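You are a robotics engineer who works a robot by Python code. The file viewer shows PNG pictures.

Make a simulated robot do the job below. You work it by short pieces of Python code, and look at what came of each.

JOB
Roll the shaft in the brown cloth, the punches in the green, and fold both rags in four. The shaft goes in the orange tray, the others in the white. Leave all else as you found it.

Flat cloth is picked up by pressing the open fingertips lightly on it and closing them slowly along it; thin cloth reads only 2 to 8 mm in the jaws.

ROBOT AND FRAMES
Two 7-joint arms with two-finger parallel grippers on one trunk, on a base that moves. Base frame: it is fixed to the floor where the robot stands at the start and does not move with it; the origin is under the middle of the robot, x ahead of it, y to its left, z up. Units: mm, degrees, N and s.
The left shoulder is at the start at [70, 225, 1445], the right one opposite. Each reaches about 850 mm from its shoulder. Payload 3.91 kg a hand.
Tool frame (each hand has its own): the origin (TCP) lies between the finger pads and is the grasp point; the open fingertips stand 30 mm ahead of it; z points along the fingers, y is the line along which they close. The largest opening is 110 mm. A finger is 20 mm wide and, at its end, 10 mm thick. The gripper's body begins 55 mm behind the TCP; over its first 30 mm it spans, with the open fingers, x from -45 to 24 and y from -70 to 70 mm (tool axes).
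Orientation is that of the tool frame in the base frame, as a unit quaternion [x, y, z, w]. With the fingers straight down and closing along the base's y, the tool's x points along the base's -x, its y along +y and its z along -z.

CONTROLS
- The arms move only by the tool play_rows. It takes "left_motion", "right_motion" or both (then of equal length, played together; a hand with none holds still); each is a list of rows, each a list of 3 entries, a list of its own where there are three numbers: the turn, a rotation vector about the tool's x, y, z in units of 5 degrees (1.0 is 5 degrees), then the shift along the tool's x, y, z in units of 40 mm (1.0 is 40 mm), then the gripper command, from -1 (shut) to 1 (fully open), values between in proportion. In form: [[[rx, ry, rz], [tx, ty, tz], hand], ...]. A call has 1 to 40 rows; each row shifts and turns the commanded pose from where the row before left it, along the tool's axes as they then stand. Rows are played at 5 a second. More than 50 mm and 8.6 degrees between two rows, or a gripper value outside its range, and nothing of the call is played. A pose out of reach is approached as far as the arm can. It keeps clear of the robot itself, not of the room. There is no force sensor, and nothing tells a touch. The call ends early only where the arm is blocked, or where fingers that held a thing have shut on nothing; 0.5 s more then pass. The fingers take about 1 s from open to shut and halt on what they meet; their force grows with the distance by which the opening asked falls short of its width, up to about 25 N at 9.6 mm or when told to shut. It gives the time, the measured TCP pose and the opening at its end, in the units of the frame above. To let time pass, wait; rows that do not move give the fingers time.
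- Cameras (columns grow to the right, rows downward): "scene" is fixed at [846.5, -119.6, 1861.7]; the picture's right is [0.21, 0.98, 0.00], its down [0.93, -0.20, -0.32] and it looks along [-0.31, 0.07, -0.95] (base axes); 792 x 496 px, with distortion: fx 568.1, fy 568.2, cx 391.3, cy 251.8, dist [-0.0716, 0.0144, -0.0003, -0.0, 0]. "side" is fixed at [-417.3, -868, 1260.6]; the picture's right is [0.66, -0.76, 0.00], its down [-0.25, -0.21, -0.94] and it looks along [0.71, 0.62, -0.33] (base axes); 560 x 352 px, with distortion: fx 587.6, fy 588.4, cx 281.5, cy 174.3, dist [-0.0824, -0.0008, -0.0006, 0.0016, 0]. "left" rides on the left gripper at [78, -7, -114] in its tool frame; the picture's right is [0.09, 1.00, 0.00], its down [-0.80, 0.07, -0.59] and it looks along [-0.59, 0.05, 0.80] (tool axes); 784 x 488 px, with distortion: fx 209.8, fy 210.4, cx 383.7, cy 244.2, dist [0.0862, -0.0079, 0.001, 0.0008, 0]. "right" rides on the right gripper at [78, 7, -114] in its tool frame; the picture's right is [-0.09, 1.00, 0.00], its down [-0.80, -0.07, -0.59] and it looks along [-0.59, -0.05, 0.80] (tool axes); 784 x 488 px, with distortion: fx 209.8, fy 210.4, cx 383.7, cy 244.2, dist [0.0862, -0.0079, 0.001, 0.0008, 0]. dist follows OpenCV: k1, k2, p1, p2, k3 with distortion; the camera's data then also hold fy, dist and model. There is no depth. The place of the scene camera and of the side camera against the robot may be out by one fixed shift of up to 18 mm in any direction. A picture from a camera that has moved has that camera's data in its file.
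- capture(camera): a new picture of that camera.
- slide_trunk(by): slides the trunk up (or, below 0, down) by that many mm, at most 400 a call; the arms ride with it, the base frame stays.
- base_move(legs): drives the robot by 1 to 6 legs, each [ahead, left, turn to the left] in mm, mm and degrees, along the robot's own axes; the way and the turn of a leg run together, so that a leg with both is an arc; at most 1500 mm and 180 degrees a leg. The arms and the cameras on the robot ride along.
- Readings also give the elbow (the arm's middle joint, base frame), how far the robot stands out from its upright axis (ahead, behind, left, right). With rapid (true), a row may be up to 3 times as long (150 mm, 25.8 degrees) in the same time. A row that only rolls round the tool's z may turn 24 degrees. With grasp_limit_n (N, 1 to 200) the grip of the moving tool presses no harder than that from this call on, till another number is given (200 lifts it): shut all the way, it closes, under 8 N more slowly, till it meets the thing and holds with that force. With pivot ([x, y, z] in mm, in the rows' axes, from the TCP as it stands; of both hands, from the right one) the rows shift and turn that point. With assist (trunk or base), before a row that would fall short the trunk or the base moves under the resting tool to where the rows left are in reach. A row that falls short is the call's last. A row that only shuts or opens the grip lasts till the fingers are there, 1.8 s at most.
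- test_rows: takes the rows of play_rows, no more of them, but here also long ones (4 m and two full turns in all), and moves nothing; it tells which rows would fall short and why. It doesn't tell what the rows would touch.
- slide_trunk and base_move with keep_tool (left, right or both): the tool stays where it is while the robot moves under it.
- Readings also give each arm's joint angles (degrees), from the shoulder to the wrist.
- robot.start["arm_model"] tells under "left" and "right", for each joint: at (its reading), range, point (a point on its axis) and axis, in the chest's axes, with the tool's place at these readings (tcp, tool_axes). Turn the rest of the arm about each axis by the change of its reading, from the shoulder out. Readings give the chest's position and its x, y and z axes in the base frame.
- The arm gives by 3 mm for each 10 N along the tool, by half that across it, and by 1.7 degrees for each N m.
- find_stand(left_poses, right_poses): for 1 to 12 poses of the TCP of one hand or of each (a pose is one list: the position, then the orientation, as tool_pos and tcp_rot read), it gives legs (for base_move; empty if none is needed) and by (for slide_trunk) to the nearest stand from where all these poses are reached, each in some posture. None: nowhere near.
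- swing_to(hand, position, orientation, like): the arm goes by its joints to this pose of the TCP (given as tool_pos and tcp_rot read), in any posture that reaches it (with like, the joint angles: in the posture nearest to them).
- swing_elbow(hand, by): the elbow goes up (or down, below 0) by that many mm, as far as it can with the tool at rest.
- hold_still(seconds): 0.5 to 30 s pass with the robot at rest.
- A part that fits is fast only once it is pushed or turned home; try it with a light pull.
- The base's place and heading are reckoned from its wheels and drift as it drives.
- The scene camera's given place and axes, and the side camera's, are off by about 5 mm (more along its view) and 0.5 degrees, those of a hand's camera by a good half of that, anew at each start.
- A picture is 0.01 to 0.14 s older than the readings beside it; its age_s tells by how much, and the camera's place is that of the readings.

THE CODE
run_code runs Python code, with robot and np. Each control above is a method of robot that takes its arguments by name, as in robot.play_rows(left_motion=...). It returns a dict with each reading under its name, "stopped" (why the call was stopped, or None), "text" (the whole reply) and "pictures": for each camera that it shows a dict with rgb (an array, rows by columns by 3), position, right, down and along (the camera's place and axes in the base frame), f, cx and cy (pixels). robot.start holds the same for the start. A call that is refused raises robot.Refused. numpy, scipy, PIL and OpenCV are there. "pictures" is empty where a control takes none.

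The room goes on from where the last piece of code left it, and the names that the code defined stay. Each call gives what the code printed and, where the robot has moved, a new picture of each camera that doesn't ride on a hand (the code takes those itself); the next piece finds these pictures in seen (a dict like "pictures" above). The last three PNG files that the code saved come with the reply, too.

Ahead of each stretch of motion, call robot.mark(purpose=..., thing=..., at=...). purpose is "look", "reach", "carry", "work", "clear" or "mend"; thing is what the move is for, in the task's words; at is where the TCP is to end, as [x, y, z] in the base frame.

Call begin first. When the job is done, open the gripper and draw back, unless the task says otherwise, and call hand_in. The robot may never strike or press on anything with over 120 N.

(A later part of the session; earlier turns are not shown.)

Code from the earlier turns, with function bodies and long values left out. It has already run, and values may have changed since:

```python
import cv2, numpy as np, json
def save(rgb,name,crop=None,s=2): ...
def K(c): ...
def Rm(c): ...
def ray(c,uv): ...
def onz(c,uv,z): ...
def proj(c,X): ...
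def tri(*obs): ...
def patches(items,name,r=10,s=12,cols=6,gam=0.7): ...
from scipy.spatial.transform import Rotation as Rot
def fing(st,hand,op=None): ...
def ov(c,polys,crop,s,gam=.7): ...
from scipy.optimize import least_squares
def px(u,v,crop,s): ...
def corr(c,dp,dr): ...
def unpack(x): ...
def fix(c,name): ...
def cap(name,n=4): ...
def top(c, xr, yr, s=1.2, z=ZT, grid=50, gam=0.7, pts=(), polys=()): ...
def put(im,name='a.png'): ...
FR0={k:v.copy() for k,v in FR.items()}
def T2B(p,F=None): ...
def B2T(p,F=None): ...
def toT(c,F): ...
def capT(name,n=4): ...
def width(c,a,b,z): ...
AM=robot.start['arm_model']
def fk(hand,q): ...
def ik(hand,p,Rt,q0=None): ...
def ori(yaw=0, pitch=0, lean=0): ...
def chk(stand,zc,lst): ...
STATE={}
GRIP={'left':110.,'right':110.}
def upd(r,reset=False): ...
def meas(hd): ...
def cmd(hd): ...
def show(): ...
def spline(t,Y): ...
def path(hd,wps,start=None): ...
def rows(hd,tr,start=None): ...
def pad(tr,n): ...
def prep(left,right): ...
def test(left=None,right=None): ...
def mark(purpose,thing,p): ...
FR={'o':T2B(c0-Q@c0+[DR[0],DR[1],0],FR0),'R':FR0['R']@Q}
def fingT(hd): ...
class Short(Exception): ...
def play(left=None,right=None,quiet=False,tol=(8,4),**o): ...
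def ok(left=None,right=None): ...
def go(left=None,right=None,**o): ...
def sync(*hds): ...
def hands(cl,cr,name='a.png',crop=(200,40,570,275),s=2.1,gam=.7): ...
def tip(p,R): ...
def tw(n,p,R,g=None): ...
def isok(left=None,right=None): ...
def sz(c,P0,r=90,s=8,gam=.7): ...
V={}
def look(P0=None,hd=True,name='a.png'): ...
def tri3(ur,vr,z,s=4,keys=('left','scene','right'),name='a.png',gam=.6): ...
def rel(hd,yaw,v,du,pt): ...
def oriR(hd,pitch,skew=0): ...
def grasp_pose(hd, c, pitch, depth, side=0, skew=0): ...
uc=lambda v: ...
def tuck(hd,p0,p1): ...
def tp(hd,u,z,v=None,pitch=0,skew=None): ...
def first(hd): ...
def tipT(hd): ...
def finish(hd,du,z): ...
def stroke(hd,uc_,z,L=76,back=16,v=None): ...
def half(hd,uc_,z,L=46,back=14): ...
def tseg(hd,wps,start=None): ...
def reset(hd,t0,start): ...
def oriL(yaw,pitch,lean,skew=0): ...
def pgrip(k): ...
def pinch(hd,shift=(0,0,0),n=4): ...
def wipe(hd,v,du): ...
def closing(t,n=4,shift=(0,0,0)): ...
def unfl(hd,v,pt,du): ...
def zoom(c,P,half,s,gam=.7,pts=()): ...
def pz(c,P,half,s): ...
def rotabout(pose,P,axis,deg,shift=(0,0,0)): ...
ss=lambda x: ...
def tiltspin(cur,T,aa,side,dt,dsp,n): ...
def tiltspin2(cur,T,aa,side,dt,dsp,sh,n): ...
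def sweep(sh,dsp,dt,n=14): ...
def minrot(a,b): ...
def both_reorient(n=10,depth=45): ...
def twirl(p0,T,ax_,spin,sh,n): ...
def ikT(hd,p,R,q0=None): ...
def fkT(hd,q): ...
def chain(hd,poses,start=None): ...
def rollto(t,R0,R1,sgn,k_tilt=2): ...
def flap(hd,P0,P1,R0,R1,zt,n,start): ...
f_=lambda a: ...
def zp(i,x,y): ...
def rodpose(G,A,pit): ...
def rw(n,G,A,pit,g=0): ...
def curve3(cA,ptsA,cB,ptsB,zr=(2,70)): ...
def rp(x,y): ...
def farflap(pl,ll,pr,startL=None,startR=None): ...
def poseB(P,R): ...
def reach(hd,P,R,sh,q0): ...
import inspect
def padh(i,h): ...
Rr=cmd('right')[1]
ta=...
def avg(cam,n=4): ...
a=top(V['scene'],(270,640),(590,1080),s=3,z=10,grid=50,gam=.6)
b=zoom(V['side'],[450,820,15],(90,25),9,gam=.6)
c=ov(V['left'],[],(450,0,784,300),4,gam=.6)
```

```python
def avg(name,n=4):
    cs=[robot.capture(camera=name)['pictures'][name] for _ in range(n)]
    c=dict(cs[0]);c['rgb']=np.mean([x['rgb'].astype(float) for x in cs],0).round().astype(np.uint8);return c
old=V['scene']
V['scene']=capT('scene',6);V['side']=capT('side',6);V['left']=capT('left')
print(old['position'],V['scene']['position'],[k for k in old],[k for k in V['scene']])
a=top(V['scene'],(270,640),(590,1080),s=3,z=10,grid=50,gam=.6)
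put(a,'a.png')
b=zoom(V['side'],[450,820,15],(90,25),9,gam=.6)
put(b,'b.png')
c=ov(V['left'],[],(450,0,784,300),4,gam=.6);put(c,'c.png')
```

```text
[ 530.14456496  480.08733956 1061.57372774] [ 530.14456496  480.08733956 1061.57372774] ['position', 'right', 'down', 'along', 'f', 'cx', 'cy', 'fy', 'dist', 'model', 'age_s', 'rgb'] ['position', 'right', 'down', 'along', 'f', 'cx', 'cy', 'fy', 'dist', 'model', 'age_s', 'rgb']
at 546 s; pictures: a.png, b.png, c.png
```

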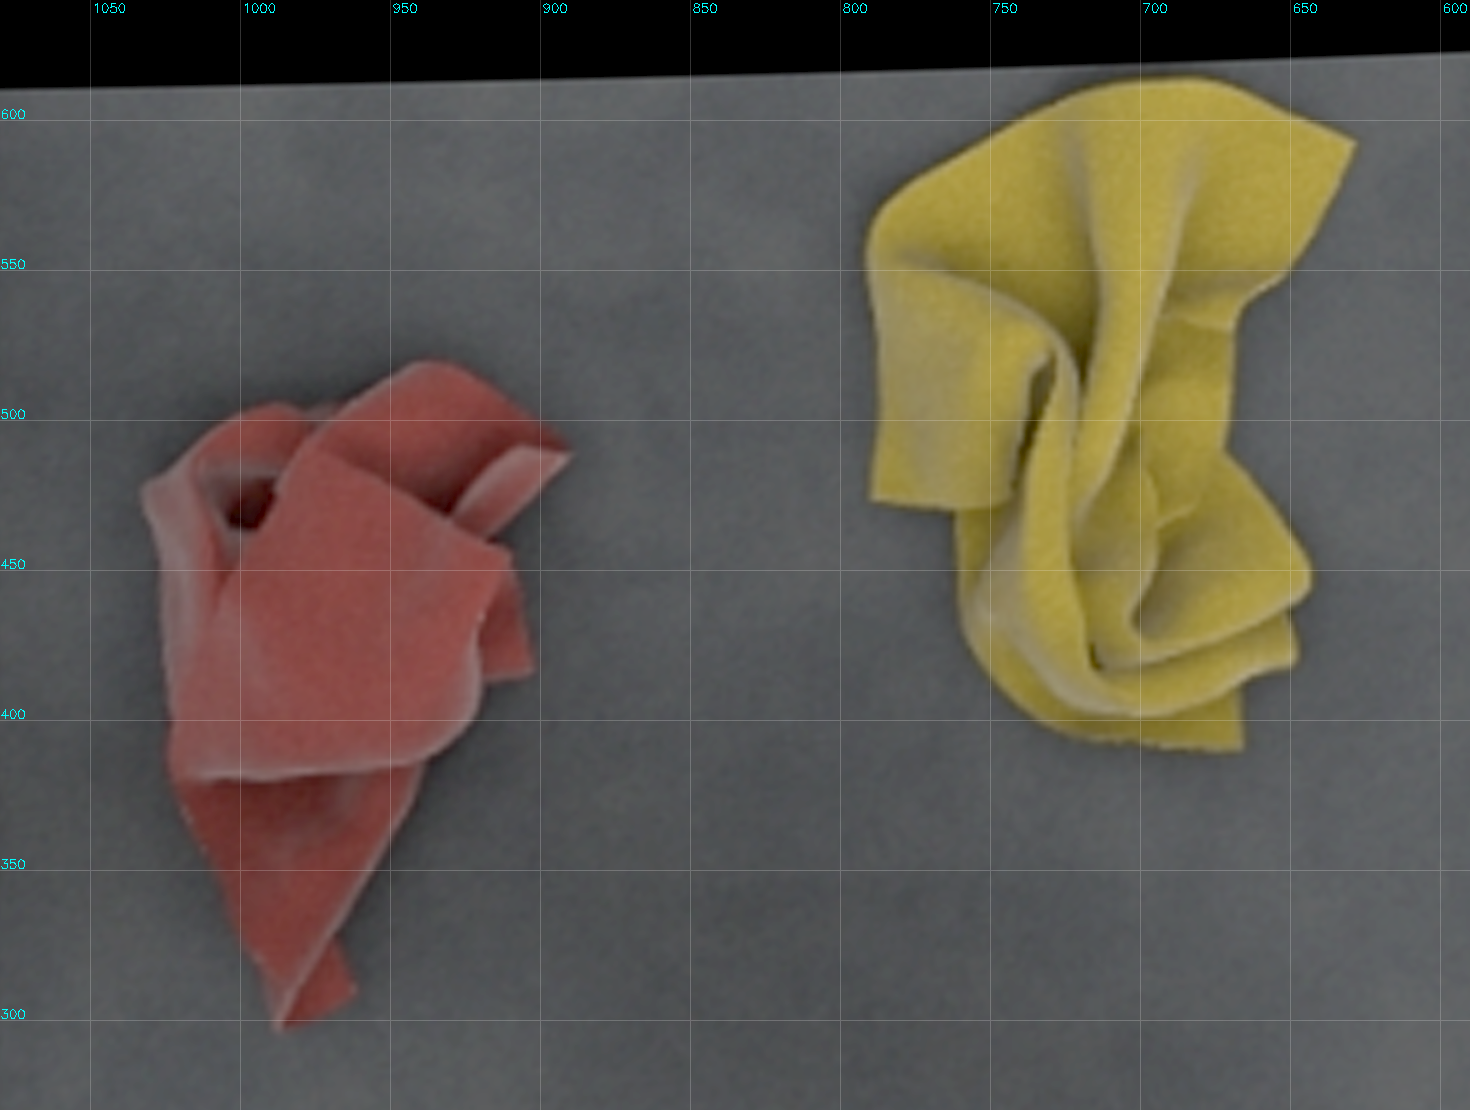

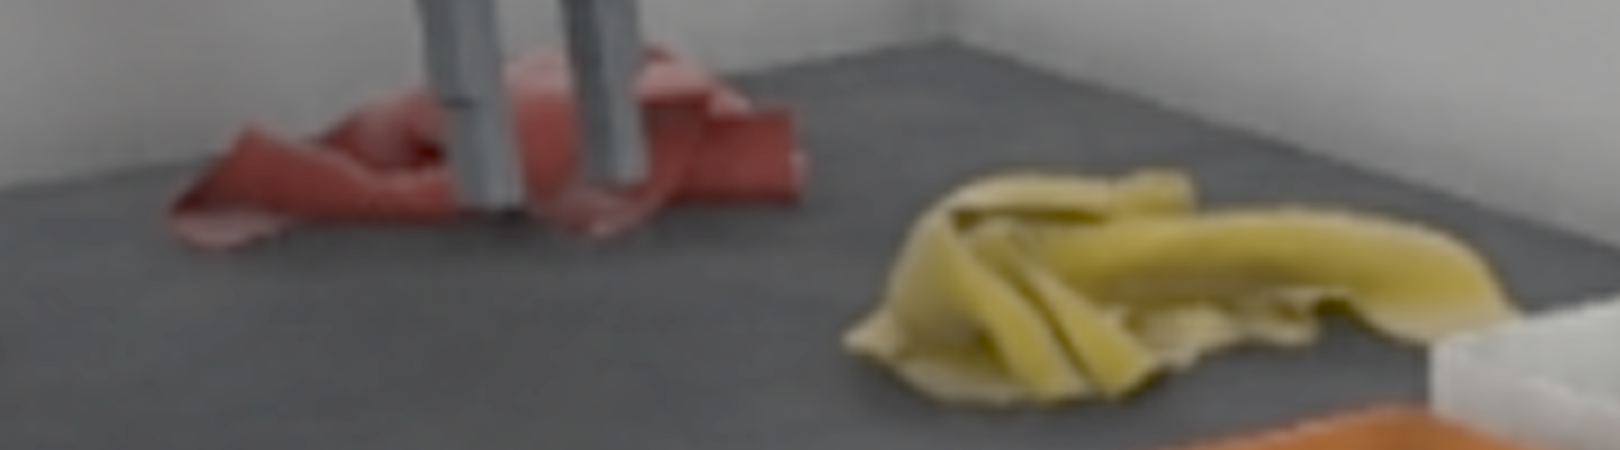

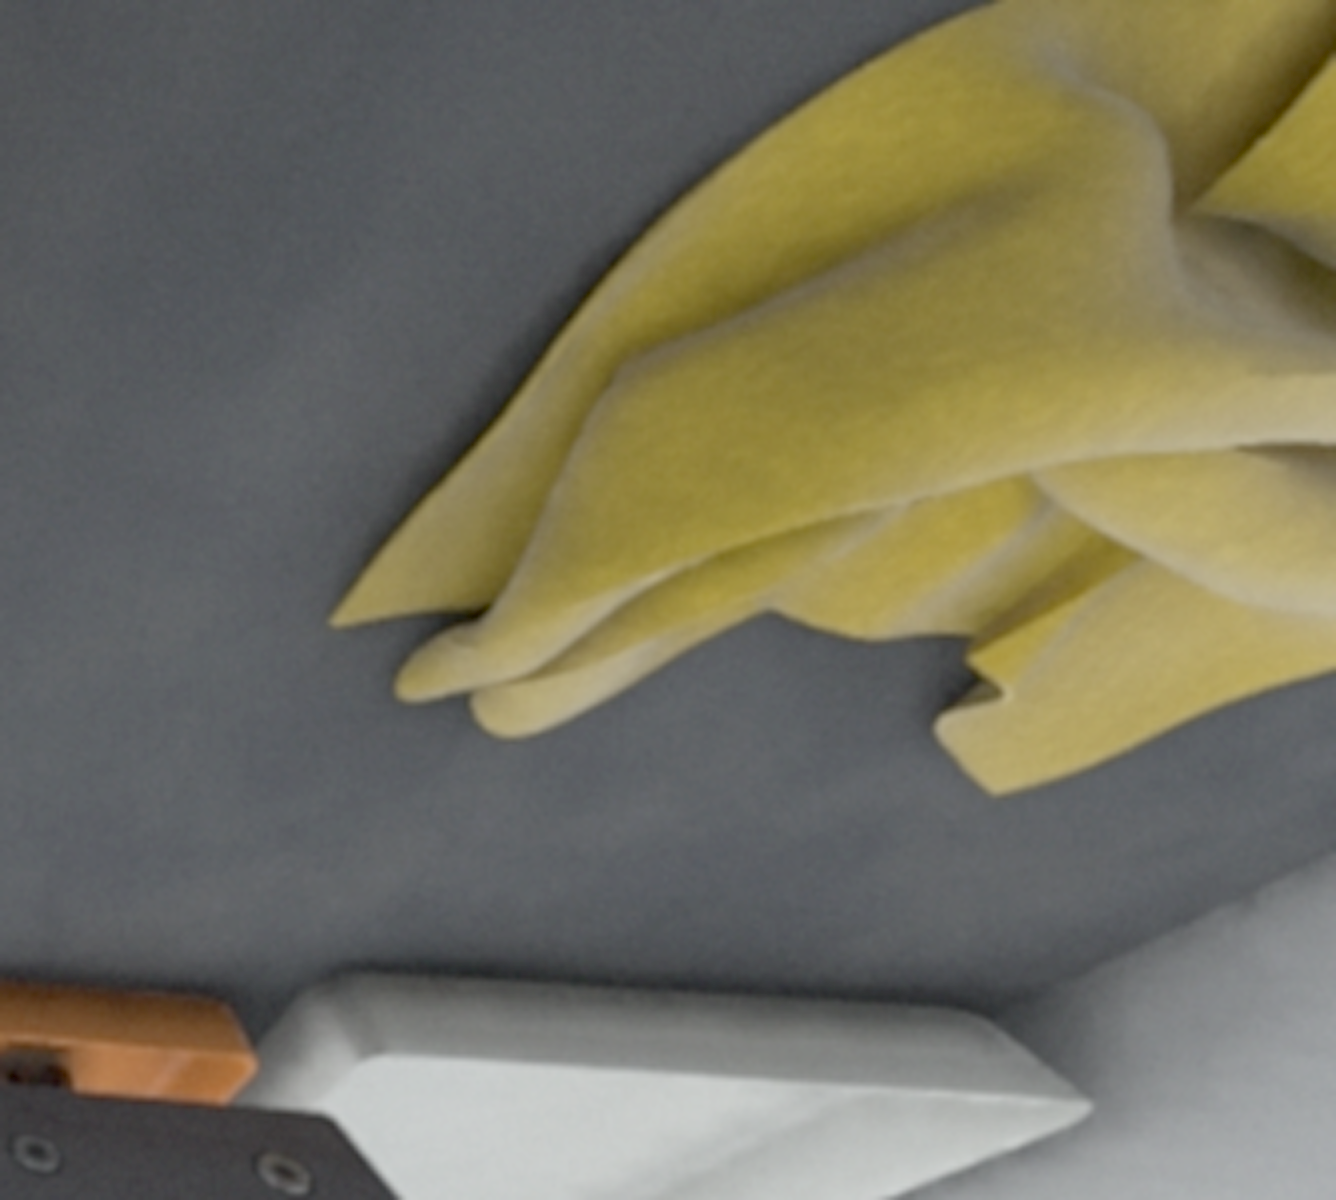

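```python
qL=np.array(STATE['left_joint angles']);qR=np.array(STATE['right_joint angles'])
q,e,pts=ikT('left',*cmd('left'),qL);print(np.round(pts))
def elbmax(hd,p,R,q0):
    q,e,P=ikT(hd,p,R,q0)
    S=P[1];E=P[3];W=P[5]
    ax=(W-S)/np.linalg.norm(W-S);c=S+ax*((E-S)@ax);r=np.linalg.norm(E-c)
    return np.round(q),round(e,1),np.round(E),round(c[1]+r*np.sqrt(1-ax[1]**2)),np.round(W)
def oriE(head,tilt_edge=0,tilt_cross=0,yaw=90):
    # frame turned by head about the vertical: lean along the (turned) v, pitch along the (turned) u
    return oriL(yaw,tilt_cross,tilt_edge,head)
for nm,P,R in [('B',[486,775,0],ori(0,0,0)),('hang',[420,820,310],ori(-90,30,0)),('hang lean',[420,820,310],ori(-90,30,15)),('half',[560,820,130],ori(-90,30,10)),('end',[420,820,8],ori(-90,40,0)),('end lean',[420,820,8],ori(-90,40,10)),('red',[425,915,0],ori(0,0,0)),('red lean',[425,915,0],ori(-90,0,20))]:
    print(nm,*elbmax('left',tip(P,R),R,qL))
for ln in (0,10,15,20):
    R=oriL(90,0,ln,-20);print('C',ln,*elbmax('right',tip([583,646,0],R),R,np.array([60,40,-100,50,-50,0,30.])))
```

```text
[[  51.  769.  537.]
 [  51.  839.  537.]
 [ 115.  893.  503.]
 [ 273. 1002.  417.]
 [ 281.  720.  372.]
 [ 243.  700.  310.]
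 [ 243.  689.  256.]]
B [ 62.  27. -91.  66. -66. -17. 126.] 0.0 [295. 956. 407.] 961 [486. 775. 220.]
hang [ 147.   47. -145.  140.  -53.  -12.   80.] 0.0 [ 179. 1050.  708.] 1119 [310. 820. 501.]
hang lean [ 126.   36. -121.  134.  -82.  -14.   98.] 0.0 [ 261. 1002.  676.] 1061 [314. 763. 494.]
half [  79.   39. -103.   94.  -59.  -39.   51.] 0.0 [ 289. 1015.  486.] 1026 [452. 782. 318.]
end [  76.   43. -145.  107.   11.  -53.   29.] 0.0 [ 268. 1034.  465.] 1081 [279. 820. 177.]
end lean [  75.   35. -138.  105.  -18.  -64.   54.] 0.0 [ 291. 1000.  457.] 1059 [281. 782. 174.]
red [  82.   46. -128.   86.  -46.   -3.  131.] 0.0 [ 266. 1044.  494.] 1074 [425. 915. 220.]
red lean [  66.   38. -104.   79.  -72.  -28.   45.] 0.0 [ 275. 1008.  430.] 1021 [425. 840. 207.]
C 0 [  69.  -21. -145.   17.  -45.   33.   83.] 24.7 [303. 508. 423.] 534 [557. 627. 226.]
C 10 [  67.  -20. -145.   13.  -39.   37.   84.] 1.9 [301. 501. 411.] 516 [568. 609. 217.]
C 15 [  71.  -11. -134.   27.  -36.   27.   81.] 0.0 [322. 463. 429.] 538 [564. 592. 213.]
C 20 [  68.   -5. -114.   30.  -42.   16.   65.] 0.0 [324. 432. 417.] 539 [557. 575. 207.]
at 546 s; pictures: none, as the robot has not moved
```

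```python
Rl=ori(0,0,0);Pl=[470,775,105]
for like in ([25,0,-30,70,0,-90,64],[20,5,-20,70,-10,-90,70],[25,10,-45,70,-20,-75,80]):
    q1,e,P=ikT('left',tip(Pl,Rl),Rl,np.array(like,float));print(np.round(q1),round(e,1),'elbow',np.round(P[3]))
    for s in np.linspace(0,1,7):
        r=fkT('left',qL+(q1-qL)*s)
        print('   ',[np.round(x).tolist() if np.ndim(x)==1 else None for x in r][:1],np.round(r[-1][3]) if np.ndim(r[-1])==2 and len(r[-1])>3 else r)
```

```text
[  10.   -0.  -11.   96.    6. -106.    5.] 0.0 elbow [124. 834. 245.]
    [[241.0, 661.0, 125.0]] [ 273. 1003.  418.]
    [[323.0, 556.0, 180.0]] [268. 975. 380.]
    [[411.0, 513.0, 250.0]] [254. 946. 343.]
    [[494.0, 540.0, 294.0]] [232. 918. 310.]
    [[545.0, 617.0, 284.0]] [202. 890. 282.]
    [[539.0, 708.0, 221.0]] [165. 862. 260.]
    [[470.0, 775.0, 135.0]] [124. 834. 245.]
[  11.    0.  -11.   96.    8. -106.    4.] 0.0 elbow [124. 836. 245.]
    [[241.0, 661.0, 125.0]] [ 273. 1003.  418.]
    [[323.0, 556.0, 180.0]] [268. 975. 380.]
    [[412.0, 514.0, 249.0]] [254. 947. 344.]
    [[494.0, 541.0, 293.0]] [232. 918. 311.]
    [[545.0, 618.0, 283.0]] [202. 891. 282.]
    [[539.0, 708.0, 220.0]] [166. 863. 260.]
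    [[470.0, 775.0, 135.0]] [124. 836. 245.]
[  11.    2.  -14.   95.   16. -106.   -2.] 0.0 elbow [127. 844. 246.]
    [[241.0, 661.0, 125.0]] [ 273. 1003.  418.]
    [[324.0, 556.0, 179.0]] [268. 976. 381.]
    [[415.0, 514.0, 248.0]] [254. 949. 345.]
    [[498.0, 544.0, 291.0]] [232. 922. 312.]
    [[547.0, 623.0, 279.0]] [203. 896. 284.]
    [[539.0, 712.0, 218.0]] [168. 870. 261.]
    [[470.0, 775.0, 135.0]] [127. 844. 246.]
at 546 s; pictures: none, as the robot has not moved
```

```python
def family(hd,P,R,q0,zs):
    m=AM[hd];C=np.array(STATE['chest axes']).T;c=np.array(STATE['chest position'])
    p=C.T@(T2B(tip(P,R))-c);Rt=C.T@FR['R']@R;q=np.array(q0,float);out=[]
    for z in zs:
        def f(x):
            P_,Q,pts=fk(hd,x)
            return np.r_[P_-p,Rot.from_matrix(Q.T@Rt).as_rotvec()*200,(B2T(C@pts[3]+c)[2]-z)*.3]
        s=least_squares(f,q);q=s.x
        print('  ',z,np.round(q),np.round(fkT(hd,q)[2][3]),round(np.linalg.norm(s.fun),1))
print('here');family('left',[243,660,95],ori(-90,0,-12),qL,range(420,220,-30))
print('preB');family('left',[470,775,105],Rl,[62,27,-91,66,-66,-17,126],range(440,220,-30))
print('B');family('left',[486,775,0],Rl,[62,27,-91,66,-66,-17,126],range(410,220,-30))
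print('hang');family('left',[450,820,300],ori(-90,45,0),[80,47,-100,120,-30,-40,50],range(560,220,-40))
```

```text
here
   420 [ 63.  38. -99. 125. -67. -31.  79.] [ 270. 1008.  420.] 0.0
   390 [ 54.  39. -89. 125. -73. -34.  77.] [ 249. 1011.  390.] 0.0
   360 [ 44.  38. -79. 124. -80. -37.  74.] [ 224. 1009.  360.] 0.0
   330 [ 34.  36. -68. 123. -87. -42.  72.] [ 197. 1001.  330.] 0.0
   300 [ 24.  32. -57. 122. -95. -46.  70.] [166. 984. 300.] 0.0
   270 [  14.   25.  -45.  120. -107.  -53.   69.] [131. 952. 270.] 0.0
   240 [   3.    9.  -30.  116. -132.  -64.   76.] [ 84. 874. 240.] 0.0
preB
   440 [ 68.  34. -83.  84. -82. -18. 137.] [290. 993. 440.] 0.0
   410 [ 60.  33. -71.  82. -88. -25. 135.] [279. 987. 410.] 0.0
   380 [ 52.  30. -58.  80. -94. -33. 132.] [268. 975. 380.] 0.0
   350 [  45.   25.  -44.   78. -102.  -44.  131.] [256. 954. 350.] 0.0
   320 [  39.   16.  -28.   73. -114.  -58.  132.] [245. 913. 320.] 0.0
   290 [  36.    7.  -14.   68. -130.  -72.  139.] [243. 870. 308.] 5.6
   260 [  36.    7.  -14.   69. -130.  -72.  139.] [240. 870. 305.] 14.2
   230 [  35.    7.  -13.   70. -130.  -72.  138.] [236. 870. 302.] 22.8
B
   410 [ 63.  27. -93.  66. -66. -16. 127.] [297. 956. 410.] 0.0
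   380 [ 55.  26. -78.  64. -71. -26. 120.] [279. 956. 380.] 0.0
   350 [ 46.  25. -61.  62. -75. -37. 112.] [259. 948. 350.] 0.0
   320 [ 38.  20. -43.  61. -78. -51. 104.] [238. 931. 320.] 0.0
   290 [ 30.  13. -23.  61. -78. -67.  92.] [211. 900. 290.] 0.0
   260 [ 19.   3.  -5.  68. -59. -85.  62.] [167. 854. 260.] 0.0
   230 [ 12.  -2.  -8.  77.   0. -89.   8.] [129. 827. 247.] 5.1
hang
   560 [ 102.   66. -105.  140.  -67.  -43.   67.] [ 188. 1105.  560.] 0.0
   520 [ 82.  67. -84. 139. -74. -45.  64.] [ 184. 1108.  520.] 0.0
   480 [ 63.  65. -63. 139. -80. -47.  62.] [ 180. 1104.  480.] 0.0
   440 [ 48.  61. -46. 138. -87. -50.  60.] [ 177. 1094.  440.] 0.0
   400 [ 37.  54. -33. 138. -95. -53.  59.] [ 174. 1077.  400.] 0.0
   360 [  30.   46.  -23.  137. -105.  -56.   58.] [ 173. 1049.  360.] 0.0
   320 [  26.   35.  -15.  136. -118.  -61.   60.] [ 175. 1006.  320.] 0.0
   280 [  25.   13.   -8.  133. -154.  -67.   78.] [192. 906. 280.] 0.0
   240 [  18.  -10.  -12.  134. -219.  -67.  133.] [162. 784. 263.] 7.6
at 546 s; pictures: none, as the robot has not moved
```

```python
for k in ('robot x, y, heading','stands out','chest position','chest axes','trunk travel left (down, up)'): print(k,STATE[k])
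print(FR,FR0)
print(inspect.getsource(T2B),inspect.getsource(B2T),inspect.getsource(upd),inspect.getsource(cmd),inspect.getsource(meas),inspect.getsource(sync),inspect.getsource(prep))
C=np.array(STATE['chest axes']).T
print('heading in table',np.degrees(np.arctan2(*(FR['R'].T@C[:,0])[[1,0]])))
x,y,h=STATE['robot x, y, heading'];print(B2T([x,y,799.5]))
```

```text
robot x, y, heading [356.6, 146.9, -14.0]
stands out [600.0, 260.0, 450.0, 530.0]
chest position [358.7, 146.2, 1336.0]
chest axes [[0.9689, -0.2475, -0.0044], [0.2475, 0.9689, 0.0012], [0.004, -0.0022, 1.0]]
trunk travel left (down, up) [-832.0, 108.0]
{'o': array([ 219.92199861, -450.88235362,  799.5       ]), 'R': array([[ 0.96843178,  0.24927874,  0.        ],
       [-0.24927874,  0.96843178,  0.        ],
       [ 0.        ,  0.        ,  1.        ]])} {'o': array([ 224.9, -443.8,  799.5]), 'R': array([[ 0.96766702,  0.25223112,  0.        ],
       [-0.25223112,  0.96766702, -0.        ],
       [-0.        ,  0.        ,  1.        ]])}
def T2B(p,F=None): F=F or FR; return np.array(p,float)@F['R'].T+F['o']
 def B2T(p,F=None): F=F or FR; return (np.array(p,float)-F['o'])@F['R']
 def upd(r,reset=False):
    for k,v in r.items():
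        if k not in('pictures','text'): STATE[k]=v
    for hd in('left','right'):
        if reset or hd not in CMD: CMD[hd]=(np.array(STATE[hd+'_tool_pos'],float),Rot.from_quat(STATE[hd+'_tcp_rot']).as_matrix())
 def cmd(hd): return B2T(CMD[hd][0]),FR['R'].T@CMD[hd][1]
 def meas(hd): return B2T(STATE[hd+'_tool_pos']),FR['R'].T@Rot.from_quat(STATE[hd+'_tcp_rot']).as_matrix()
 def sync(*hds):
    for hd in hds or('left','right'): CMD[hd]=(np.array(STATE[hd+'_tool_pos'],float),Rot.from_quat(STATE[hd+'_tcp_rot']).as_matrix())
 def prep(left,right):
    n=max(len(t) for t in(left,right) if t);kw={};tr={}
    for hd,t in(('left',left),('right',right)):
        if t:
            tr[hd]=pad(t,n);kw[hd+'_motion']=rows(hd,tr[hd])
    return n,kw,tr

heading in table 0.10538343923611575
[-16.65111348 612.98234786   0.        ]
at 546 s; pictures: none, as the robot has not moved
```

```python
def sweep(hd,n,P1,R1,g1,roll=None,lift=0,start=None):
    """smooth straight move of the tips with a (possibly large) roll about the tool's z"""
    p0,R0=(start[:2] if start else cmd(hd));g0=start[2] if start else GRIP[hd]
    T0=p0+30*R0[:,2];P1=np.array(P1,float)
    Q=minrot(R0[:,2],R1[:,2]);Q=Q if isinstance(Q,np.ndarray) else Q.as_matrix()
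    D=(Q@R0).T@R1;a=np.degrees(np.arctan2(D[1,0],D[0,0]))
    if roll and np.sign(a)!=roll: a+=360*roll
    rv=Rot.from_matrix(Q).as_rotvec();out=[]
    for i in range(1,n+1):
        f=i/n;s=f*f*(3-2*f)
        R=Rot.from_rotvec(rv*s).as_matrix()@R0@Rot.from_euler('z',a*s,degrees=True).as_matrix()
        T=T0+(P1-T0)*s+np.array([0,0,lift*np.sin(np.pi*f)])
        out.append((T-30*R[:,2],R,g0+(g1-g0)*s))
    return out
tR=sweep('right',15,[575,530,90],ori(50,0,0),22,roll=+1)
tL=sweep('left',15,[530,698,90],ori(-20,0,0),22)
print([round(np.degrees(np.arctan2(-x[1][1,0],-x[1][0,0]))) for x in tR])
test(tL,tR)
```

```text
[-101, -108, -120, -135, -153, -173, 167, 145, 125, 105, 87, 72, 60, 53, 50]
left_motion 15 max step 28.9 mm 7.1 deg
right_motion 15 max step 38.5 mm 21.2 deg
every row is in reach
at 546 s; pictures: scene, side
```

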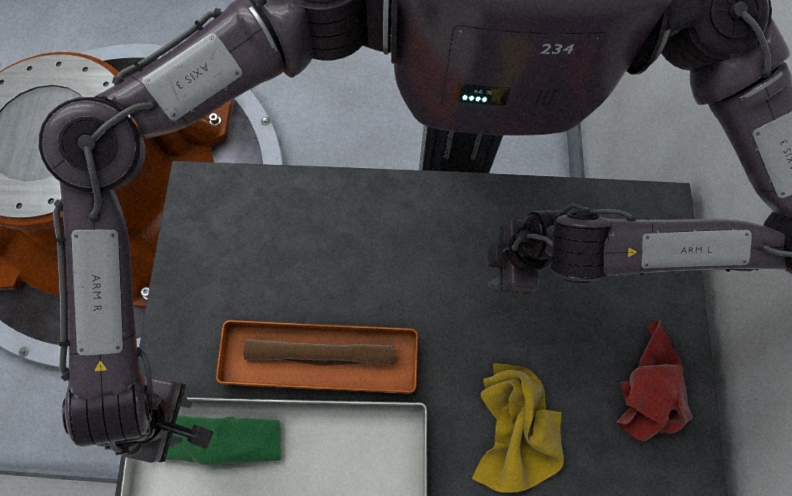

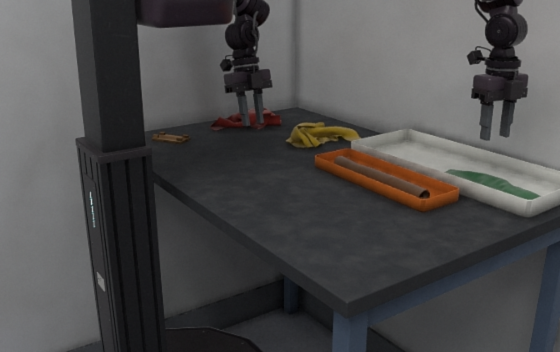

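```python
S0=V['scene'];SD0=V['side']
mark('reach','yellow rag',[575,640,120])
go(tL,tR,rapid=True)
print(meas('left')[0],meas('right')[0])
r=robot.base_move(legs=[[-17,-100,20]]);upd(r,True);print(r['stopped']);show()
print(STATE['robot x, y, heading'],B2T([*STATE['robot x, y, heading'][:2],799.5]))
look([520,710,20])
```

```text
rows 15 took 4.2
t 550.3 stopped None chest z 1336.7
left [530.  698.4 120.6] -cmd [0.  0.4 0.6] [-0.2 -0.2 -0.1] open 20.9 q [75, 15, -94, 62, -75, -9, 116] elb [333. 900. 459.]
right [574.8 531.1 121.6] -cmd [-0.2  1.1  1.6] [-0.3  0.1  0.2] open 23.0 q [71, 6, -80, 39, -79, -18, 69] elb [335. 377. 442.]
[530.02560724 698.35220803 120.6       ] [574.82209158 531.14044113 121.6       ]
None
t 552.0 stopped None chest z 1336.7
left [470.8 781.4 120.9] -cmd [0. 0. 0.] [0. 0. 0.] open 20.9 q [75, 16, -94, 62, -75, -9, 116] elb [218. 906. 459.]
right [569.5 638.5 121.3] -cmd [0. 0. 0.] [0. 0. 0.] open 23.0 q [71, 6, -80, 39, -79, -18, 69] elb [395. 413. 442.]
[331.0, 59.3, 4.9] [-19.60614916 521.7661883    0.        ]
at 552 s; pictures: scene, side, a.png
```

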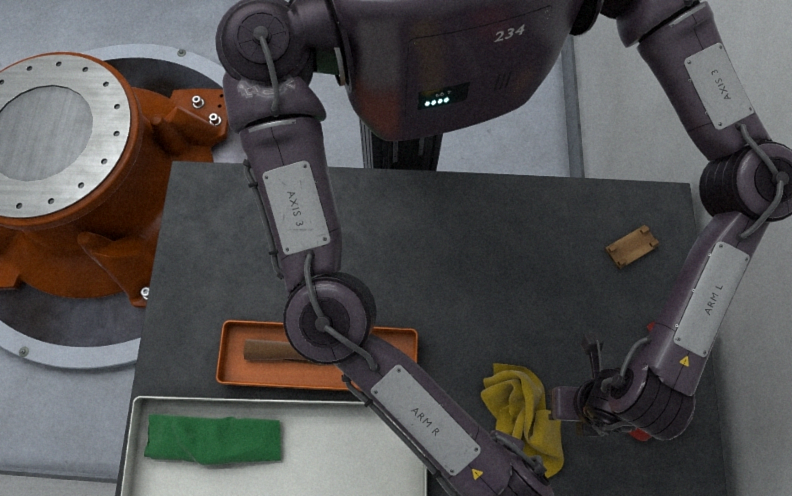

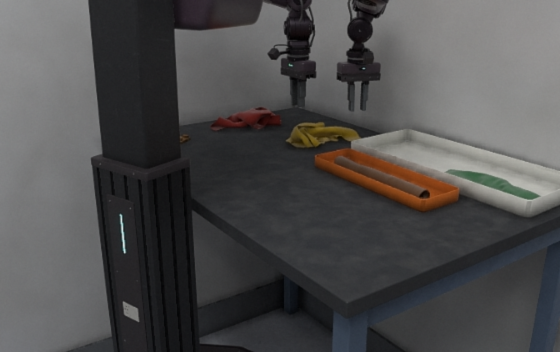

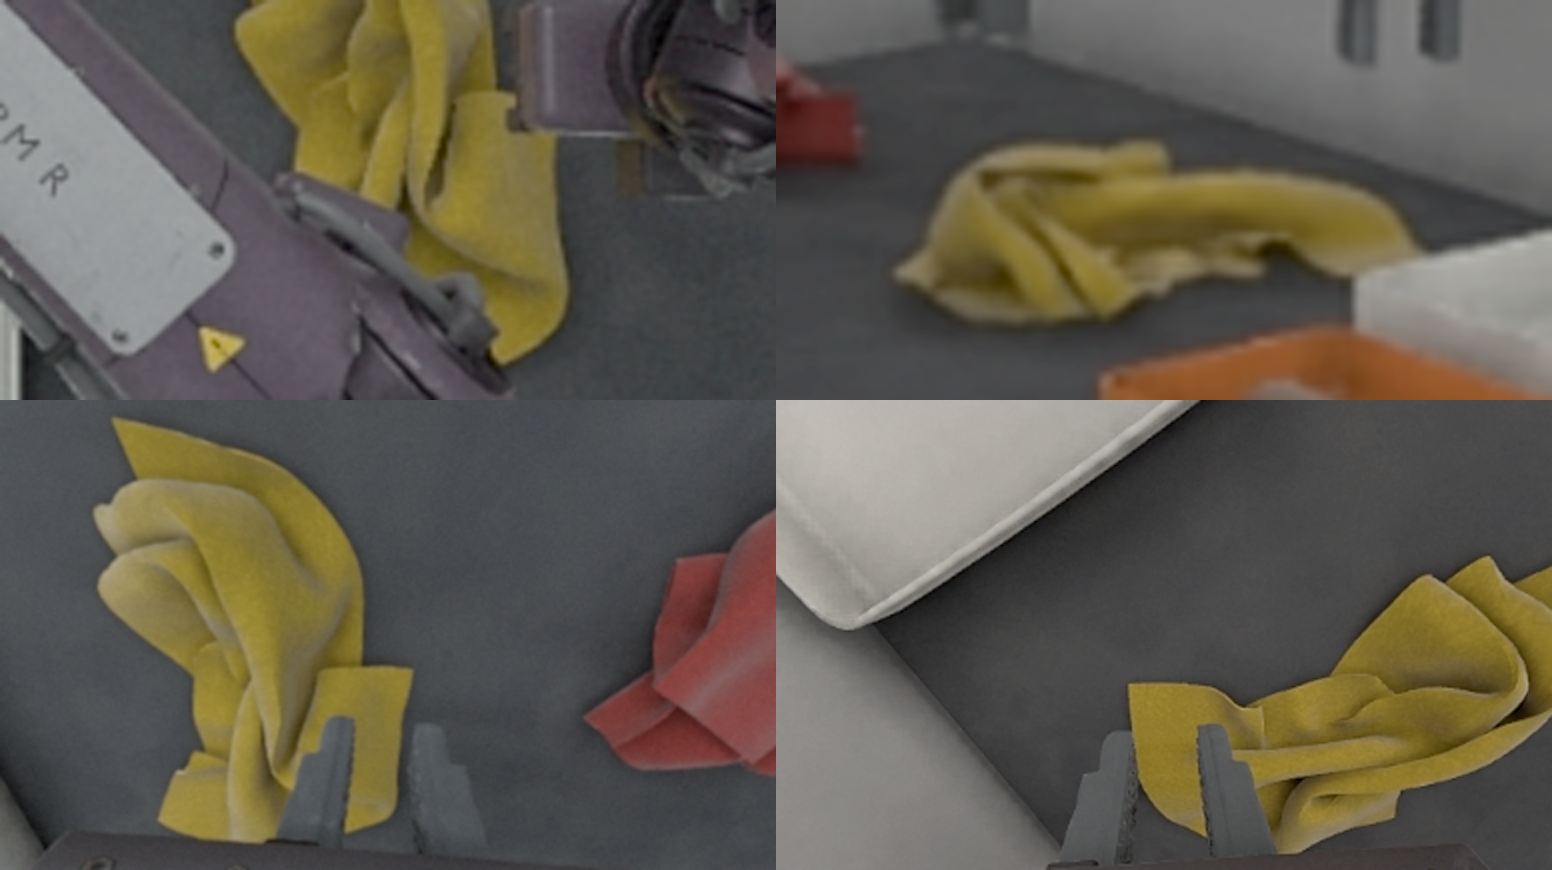

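```python
ims=[top(c,(370,650),(610,930),s=2.4,z=1,grid=20,gam=.6) for c in (S0,V['left'],V['right'])]
put(np.vstack([np.hstack(ims[:2]),np.hstack([ims[2],np.zeros_like(ims[2])])]),'a.png')
put(np.hstack([ov(V['left'],[],(230,30,490,280),3),ov(V['right'],[],(340,60,600,310),3)]),'b.png')
```

```text
at 552 s; pictures: a.png, b.png
```

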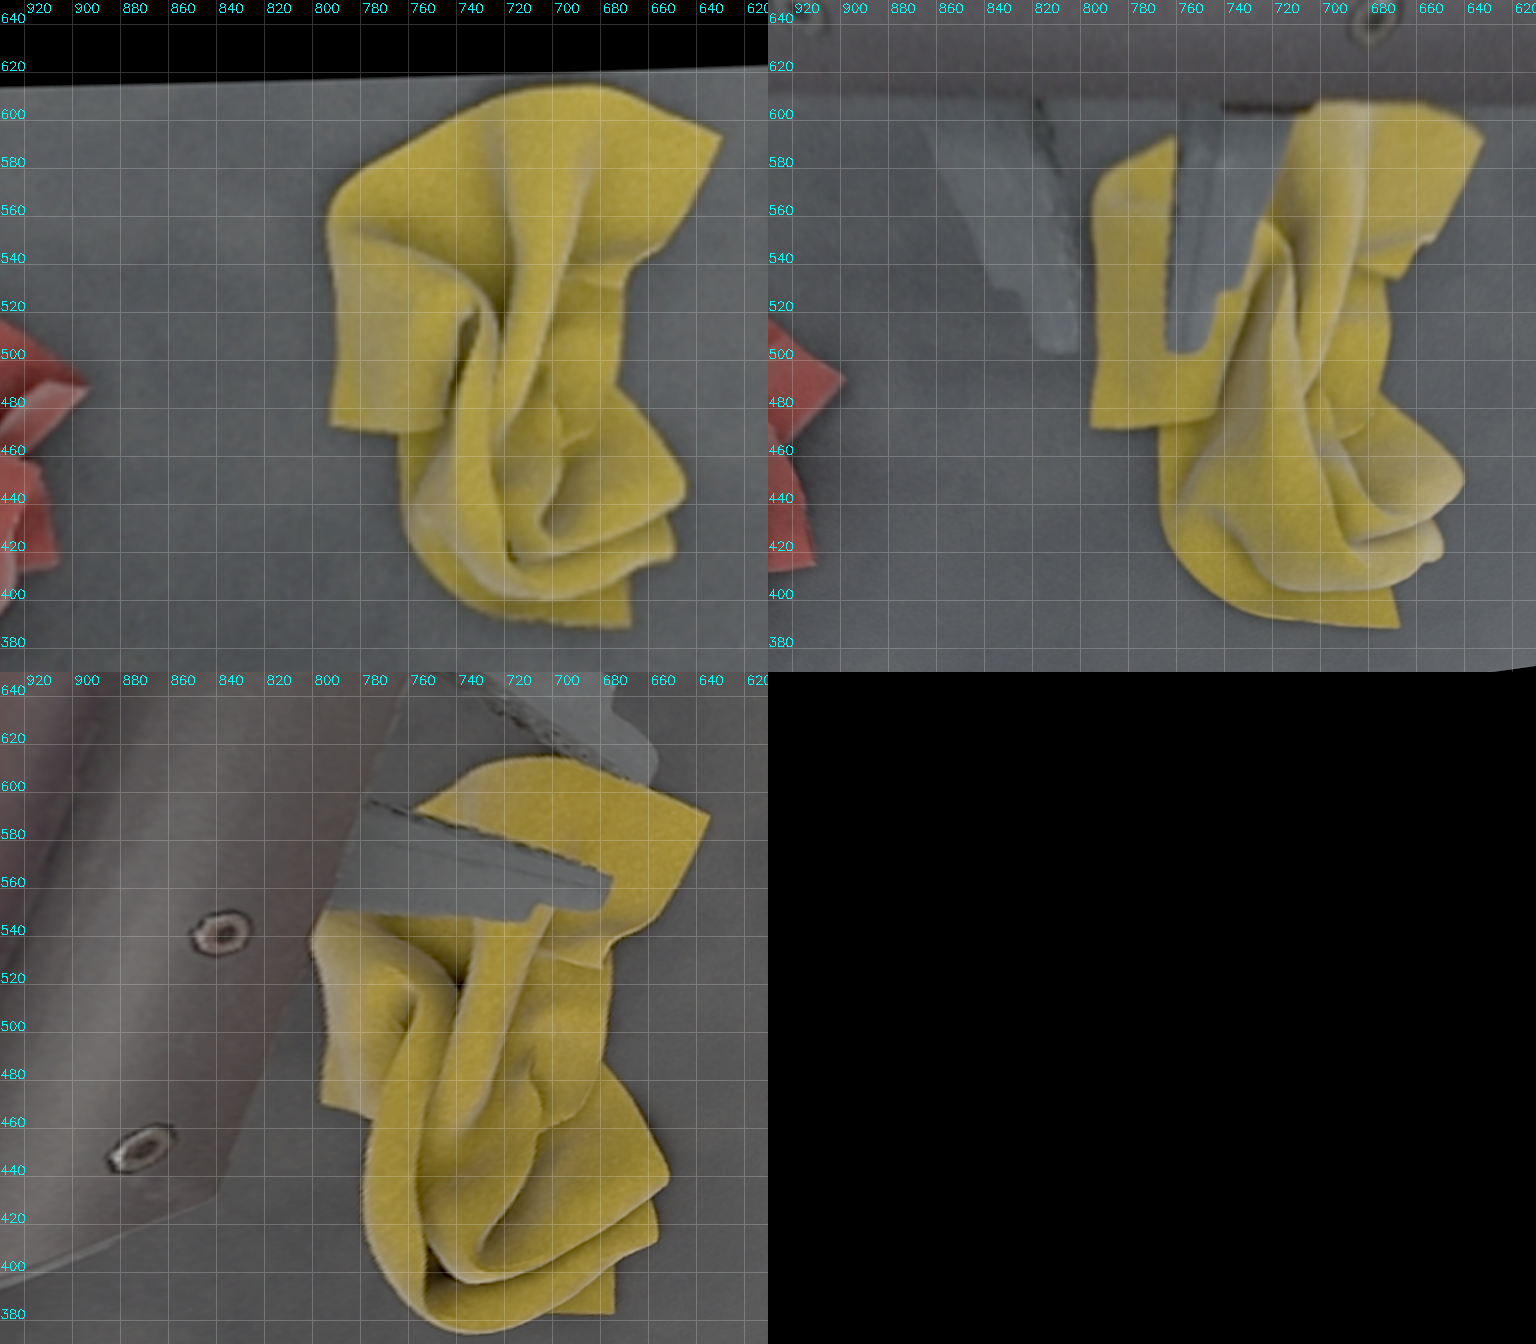

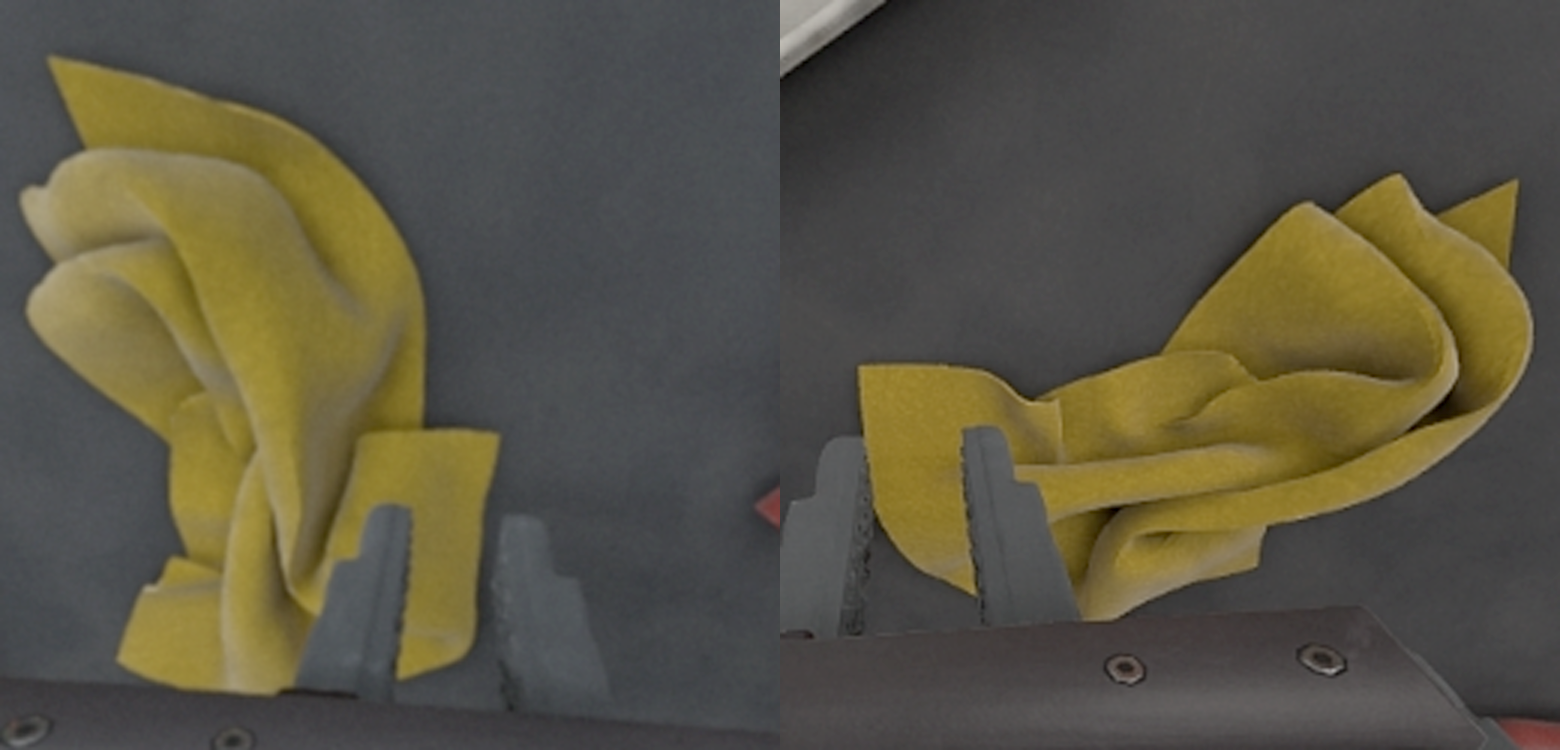

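```python
FR['o']=FR['o']-FR['R']@np.array([1.3,-3.5,0]);print(cmd('left')[0],cmd('right')[0],GRIP)
RB=ori(-4,0,-2)   # outer (+v) finger a hair lower
print('finger heights',[round(float((RB@np.array([0,s*16,0]))[2]),2) for s in(1,-1)],np.round(RB[:,1],2))
tL=path('left',[tw(4,[487,776,16],RB,22),tw(2,[487,776,4],RB,22)])
print(isok(tL,None))
mark('reach','yellow rag',[487,776,30])
go(tL,None)
V['left']=capT('left')
put(np.hstack([ov(V['left'],[],(290,90,490,270),4),cv2.resize(top(V['left'],(440,540),(730,830),s=7.2,z=1,grid=10,gam=.6),(720,720))]),'a.png')
```

```text
[472.0528247  777.89838345 120.9       ] [570.7911664  635.00072819 121.3       ] {'left': np.float64(22.0), 'right': np.float64(22.0)}
finger heights [-0.56, 0.56] [ 0.07  1.   -0.03]
True
rows 6 took 2.1
t 554.1 stopped None chest z 1336.7
left [487.2 777.1  34. ] -cmd [0.2 0.  0. ] [-0.2 -0.2 -0.2] open 20.9 q [68, 6, -99, 40, -65, -4, 101] elb [230. 851. 419.]
right [570.9 633.9 121.3] -cmd [ 0.1 -1.1  0. ] [ 0.1  0.1 -0. ] open 23.0 q [71, 6, -80, 39, -79, -18, 69] elb [396. 410. 442.]
at 554 s; pictures: scene, side, a.png
```

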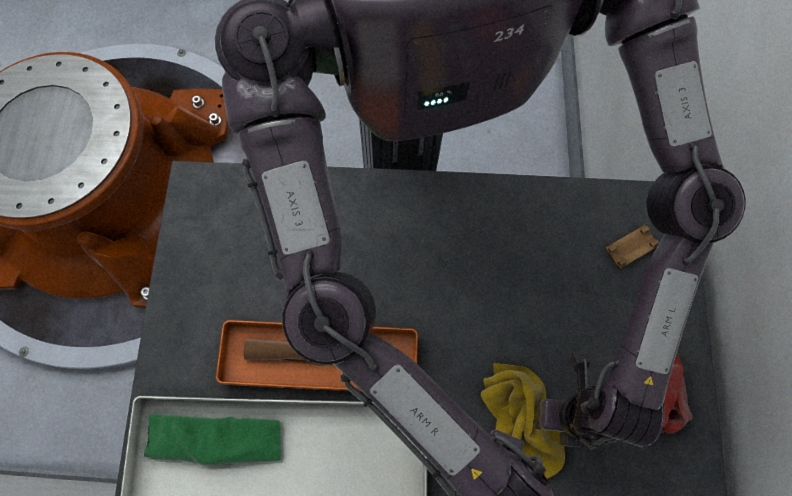

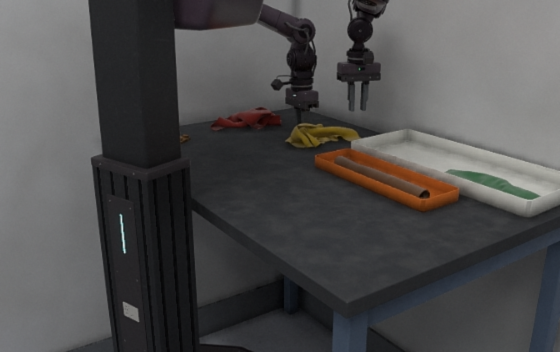

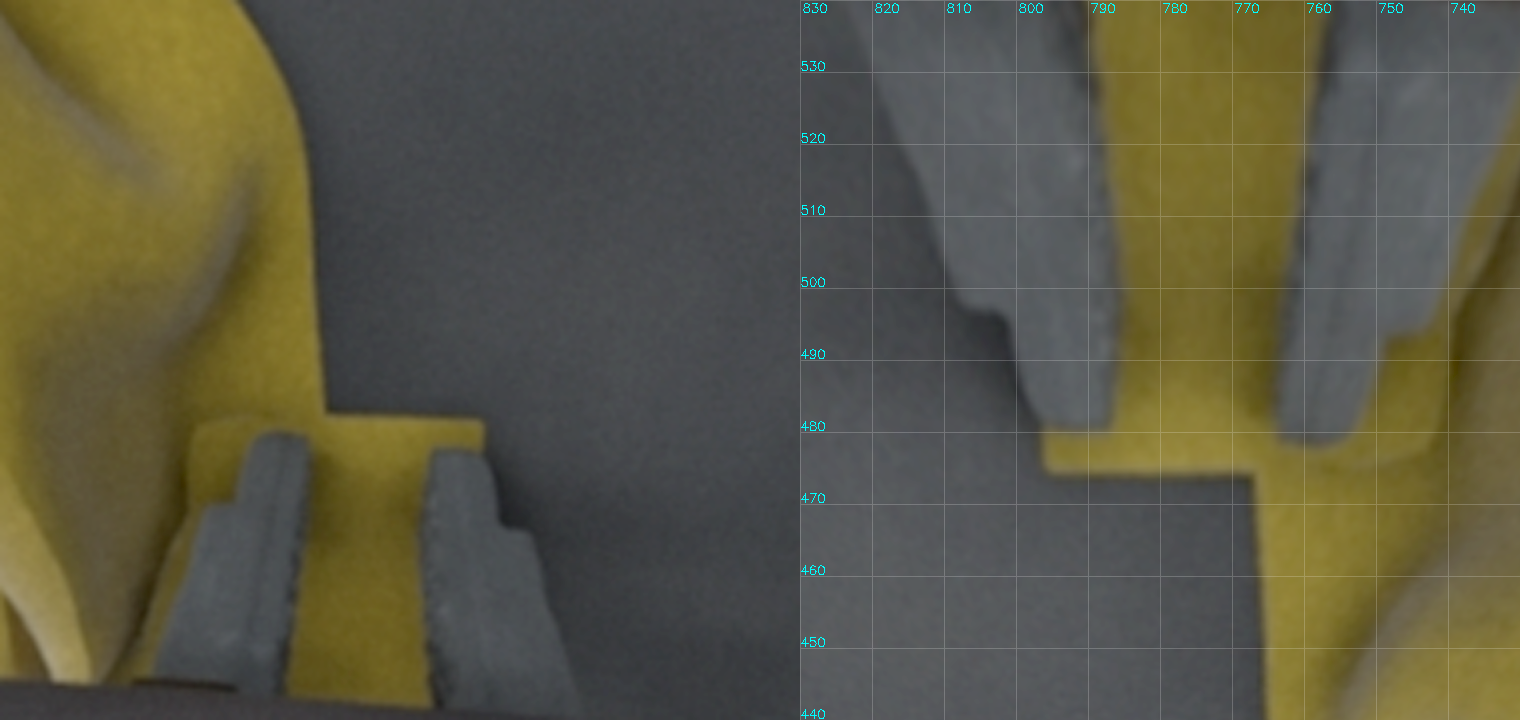

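```python
tL=path('left',[tw(1,[487,780.3,3.5],RB,22),tw(2,[487,780.5,-0.5],RB,22)])
tL=tL+closing(tL,4,shift=-RB[:,1]*np.array([1,1,0])*10)
print(isok(tL,None))
mark('reach','yellow rag',[486,770,30])
go(tL,None)
V['left']=capT('left')
put(np.hstack([ov(V['left'],[],(290,90,490,270),4),cv2.resize(top(V['left'],(440,540),(730,830),s=7.2,z=1,grid=10,gam=.6),(720,720))]),'a.png')
```

```text
True
rows 8 took 1.8
t 555.9 stopped None chest z 1336.8
left [487.3 772.3  33.4] -cmd [1.  0.8 3.9] [ 0.3 -0.3 -0.3] open 0.0 q [67, 5, -99, 39, -65, -5, 101] elb [231. 847. 418.]
right [570.6 633.9 121.3] -cmd [-0.2 -1.1  0. ] [0. 0. 0.] open 23.0 q [71, 6, -80, 38, -79, -18, 69] elb [396. 410. 442.]
at 556 s; pictures: scene, side, a.png
```

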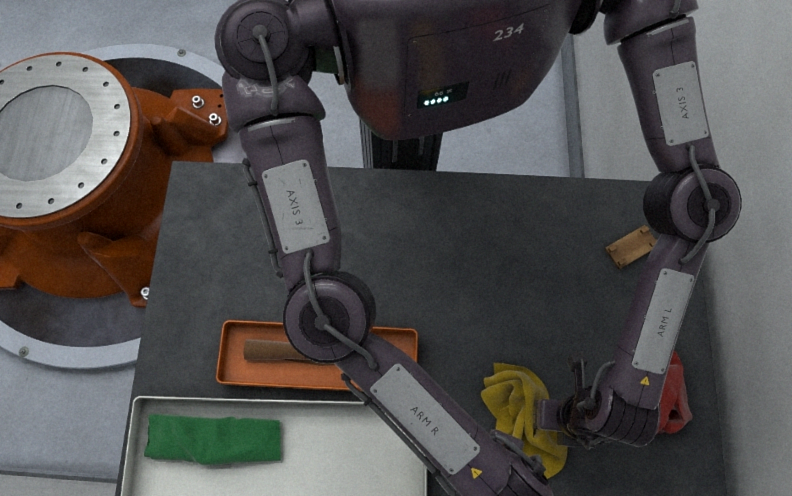

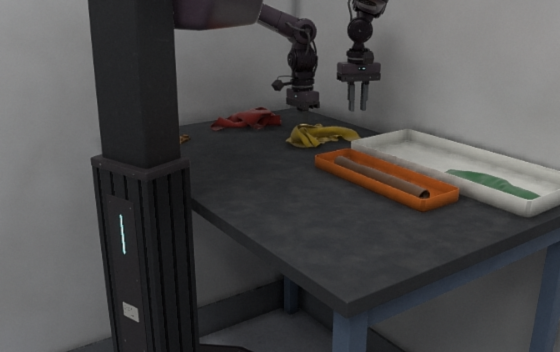

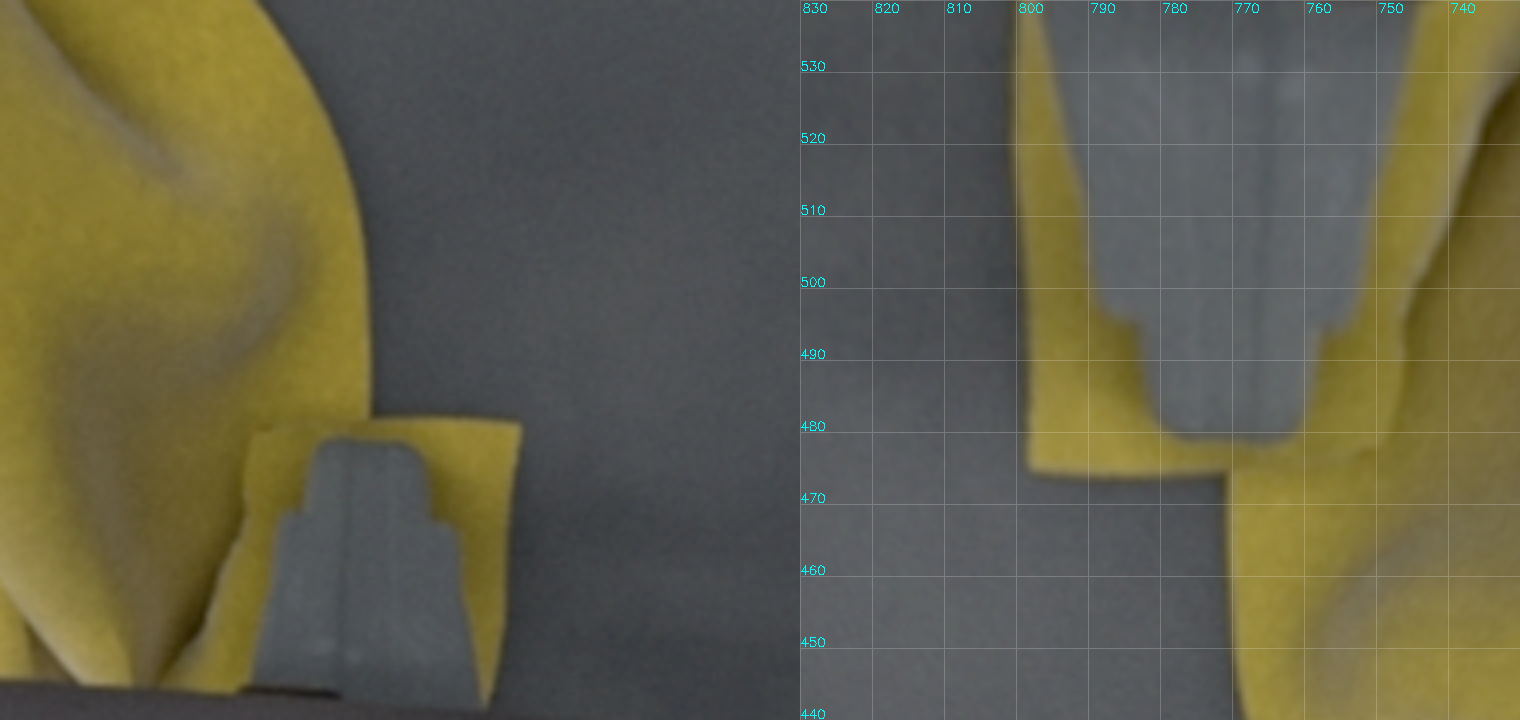

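```python
RB=ori(0,0,0)
tL=path('left',[tw(1,[487,775,7],RB,0),tw(1,[487,786,6],RB,0),tw(2,[487,787,0.3],RB,0),tw(3,[485,809,0.3],RB,0),tw(1,[485,809,7],RB,12),tw(2,[485,805,7],RB,22),tw(1,[485,805,5],RB,22)])
print(isok(tL,None))
mark('mend','yellow rag',[485,805,35])
go(tL,None)
V['left']=capT('left')
put(np.hstack([ov(V['left'],[],(290,90,490,270),4),cv2.resize(top(V['left'],(440,540),(750,850),s=7.2,z=1.5,grid=10,gam=.6),(720,720))]),'a.png')
```

```text
True
rows 11 took 2.4
t 558.3 stopped None chest z 1336.7
left [485.1 804.7  35.9] -cmd [ 0.1 -0.3  0.9] [-0.   0.1 -0. ] open 22.3 q [68, 8, -98, 40, -66, -6, 102] elb [226. 861. 420.]
right [571.  634.  121.4] -cmd [ 0.2 -1.   0.1] [0. 0. 0.] open 23.0 q [71, 6, -80, 39, -79, -18, 69] elb [396. 409. 442.]
at 558 s; pictures: scene, side, a.png
```

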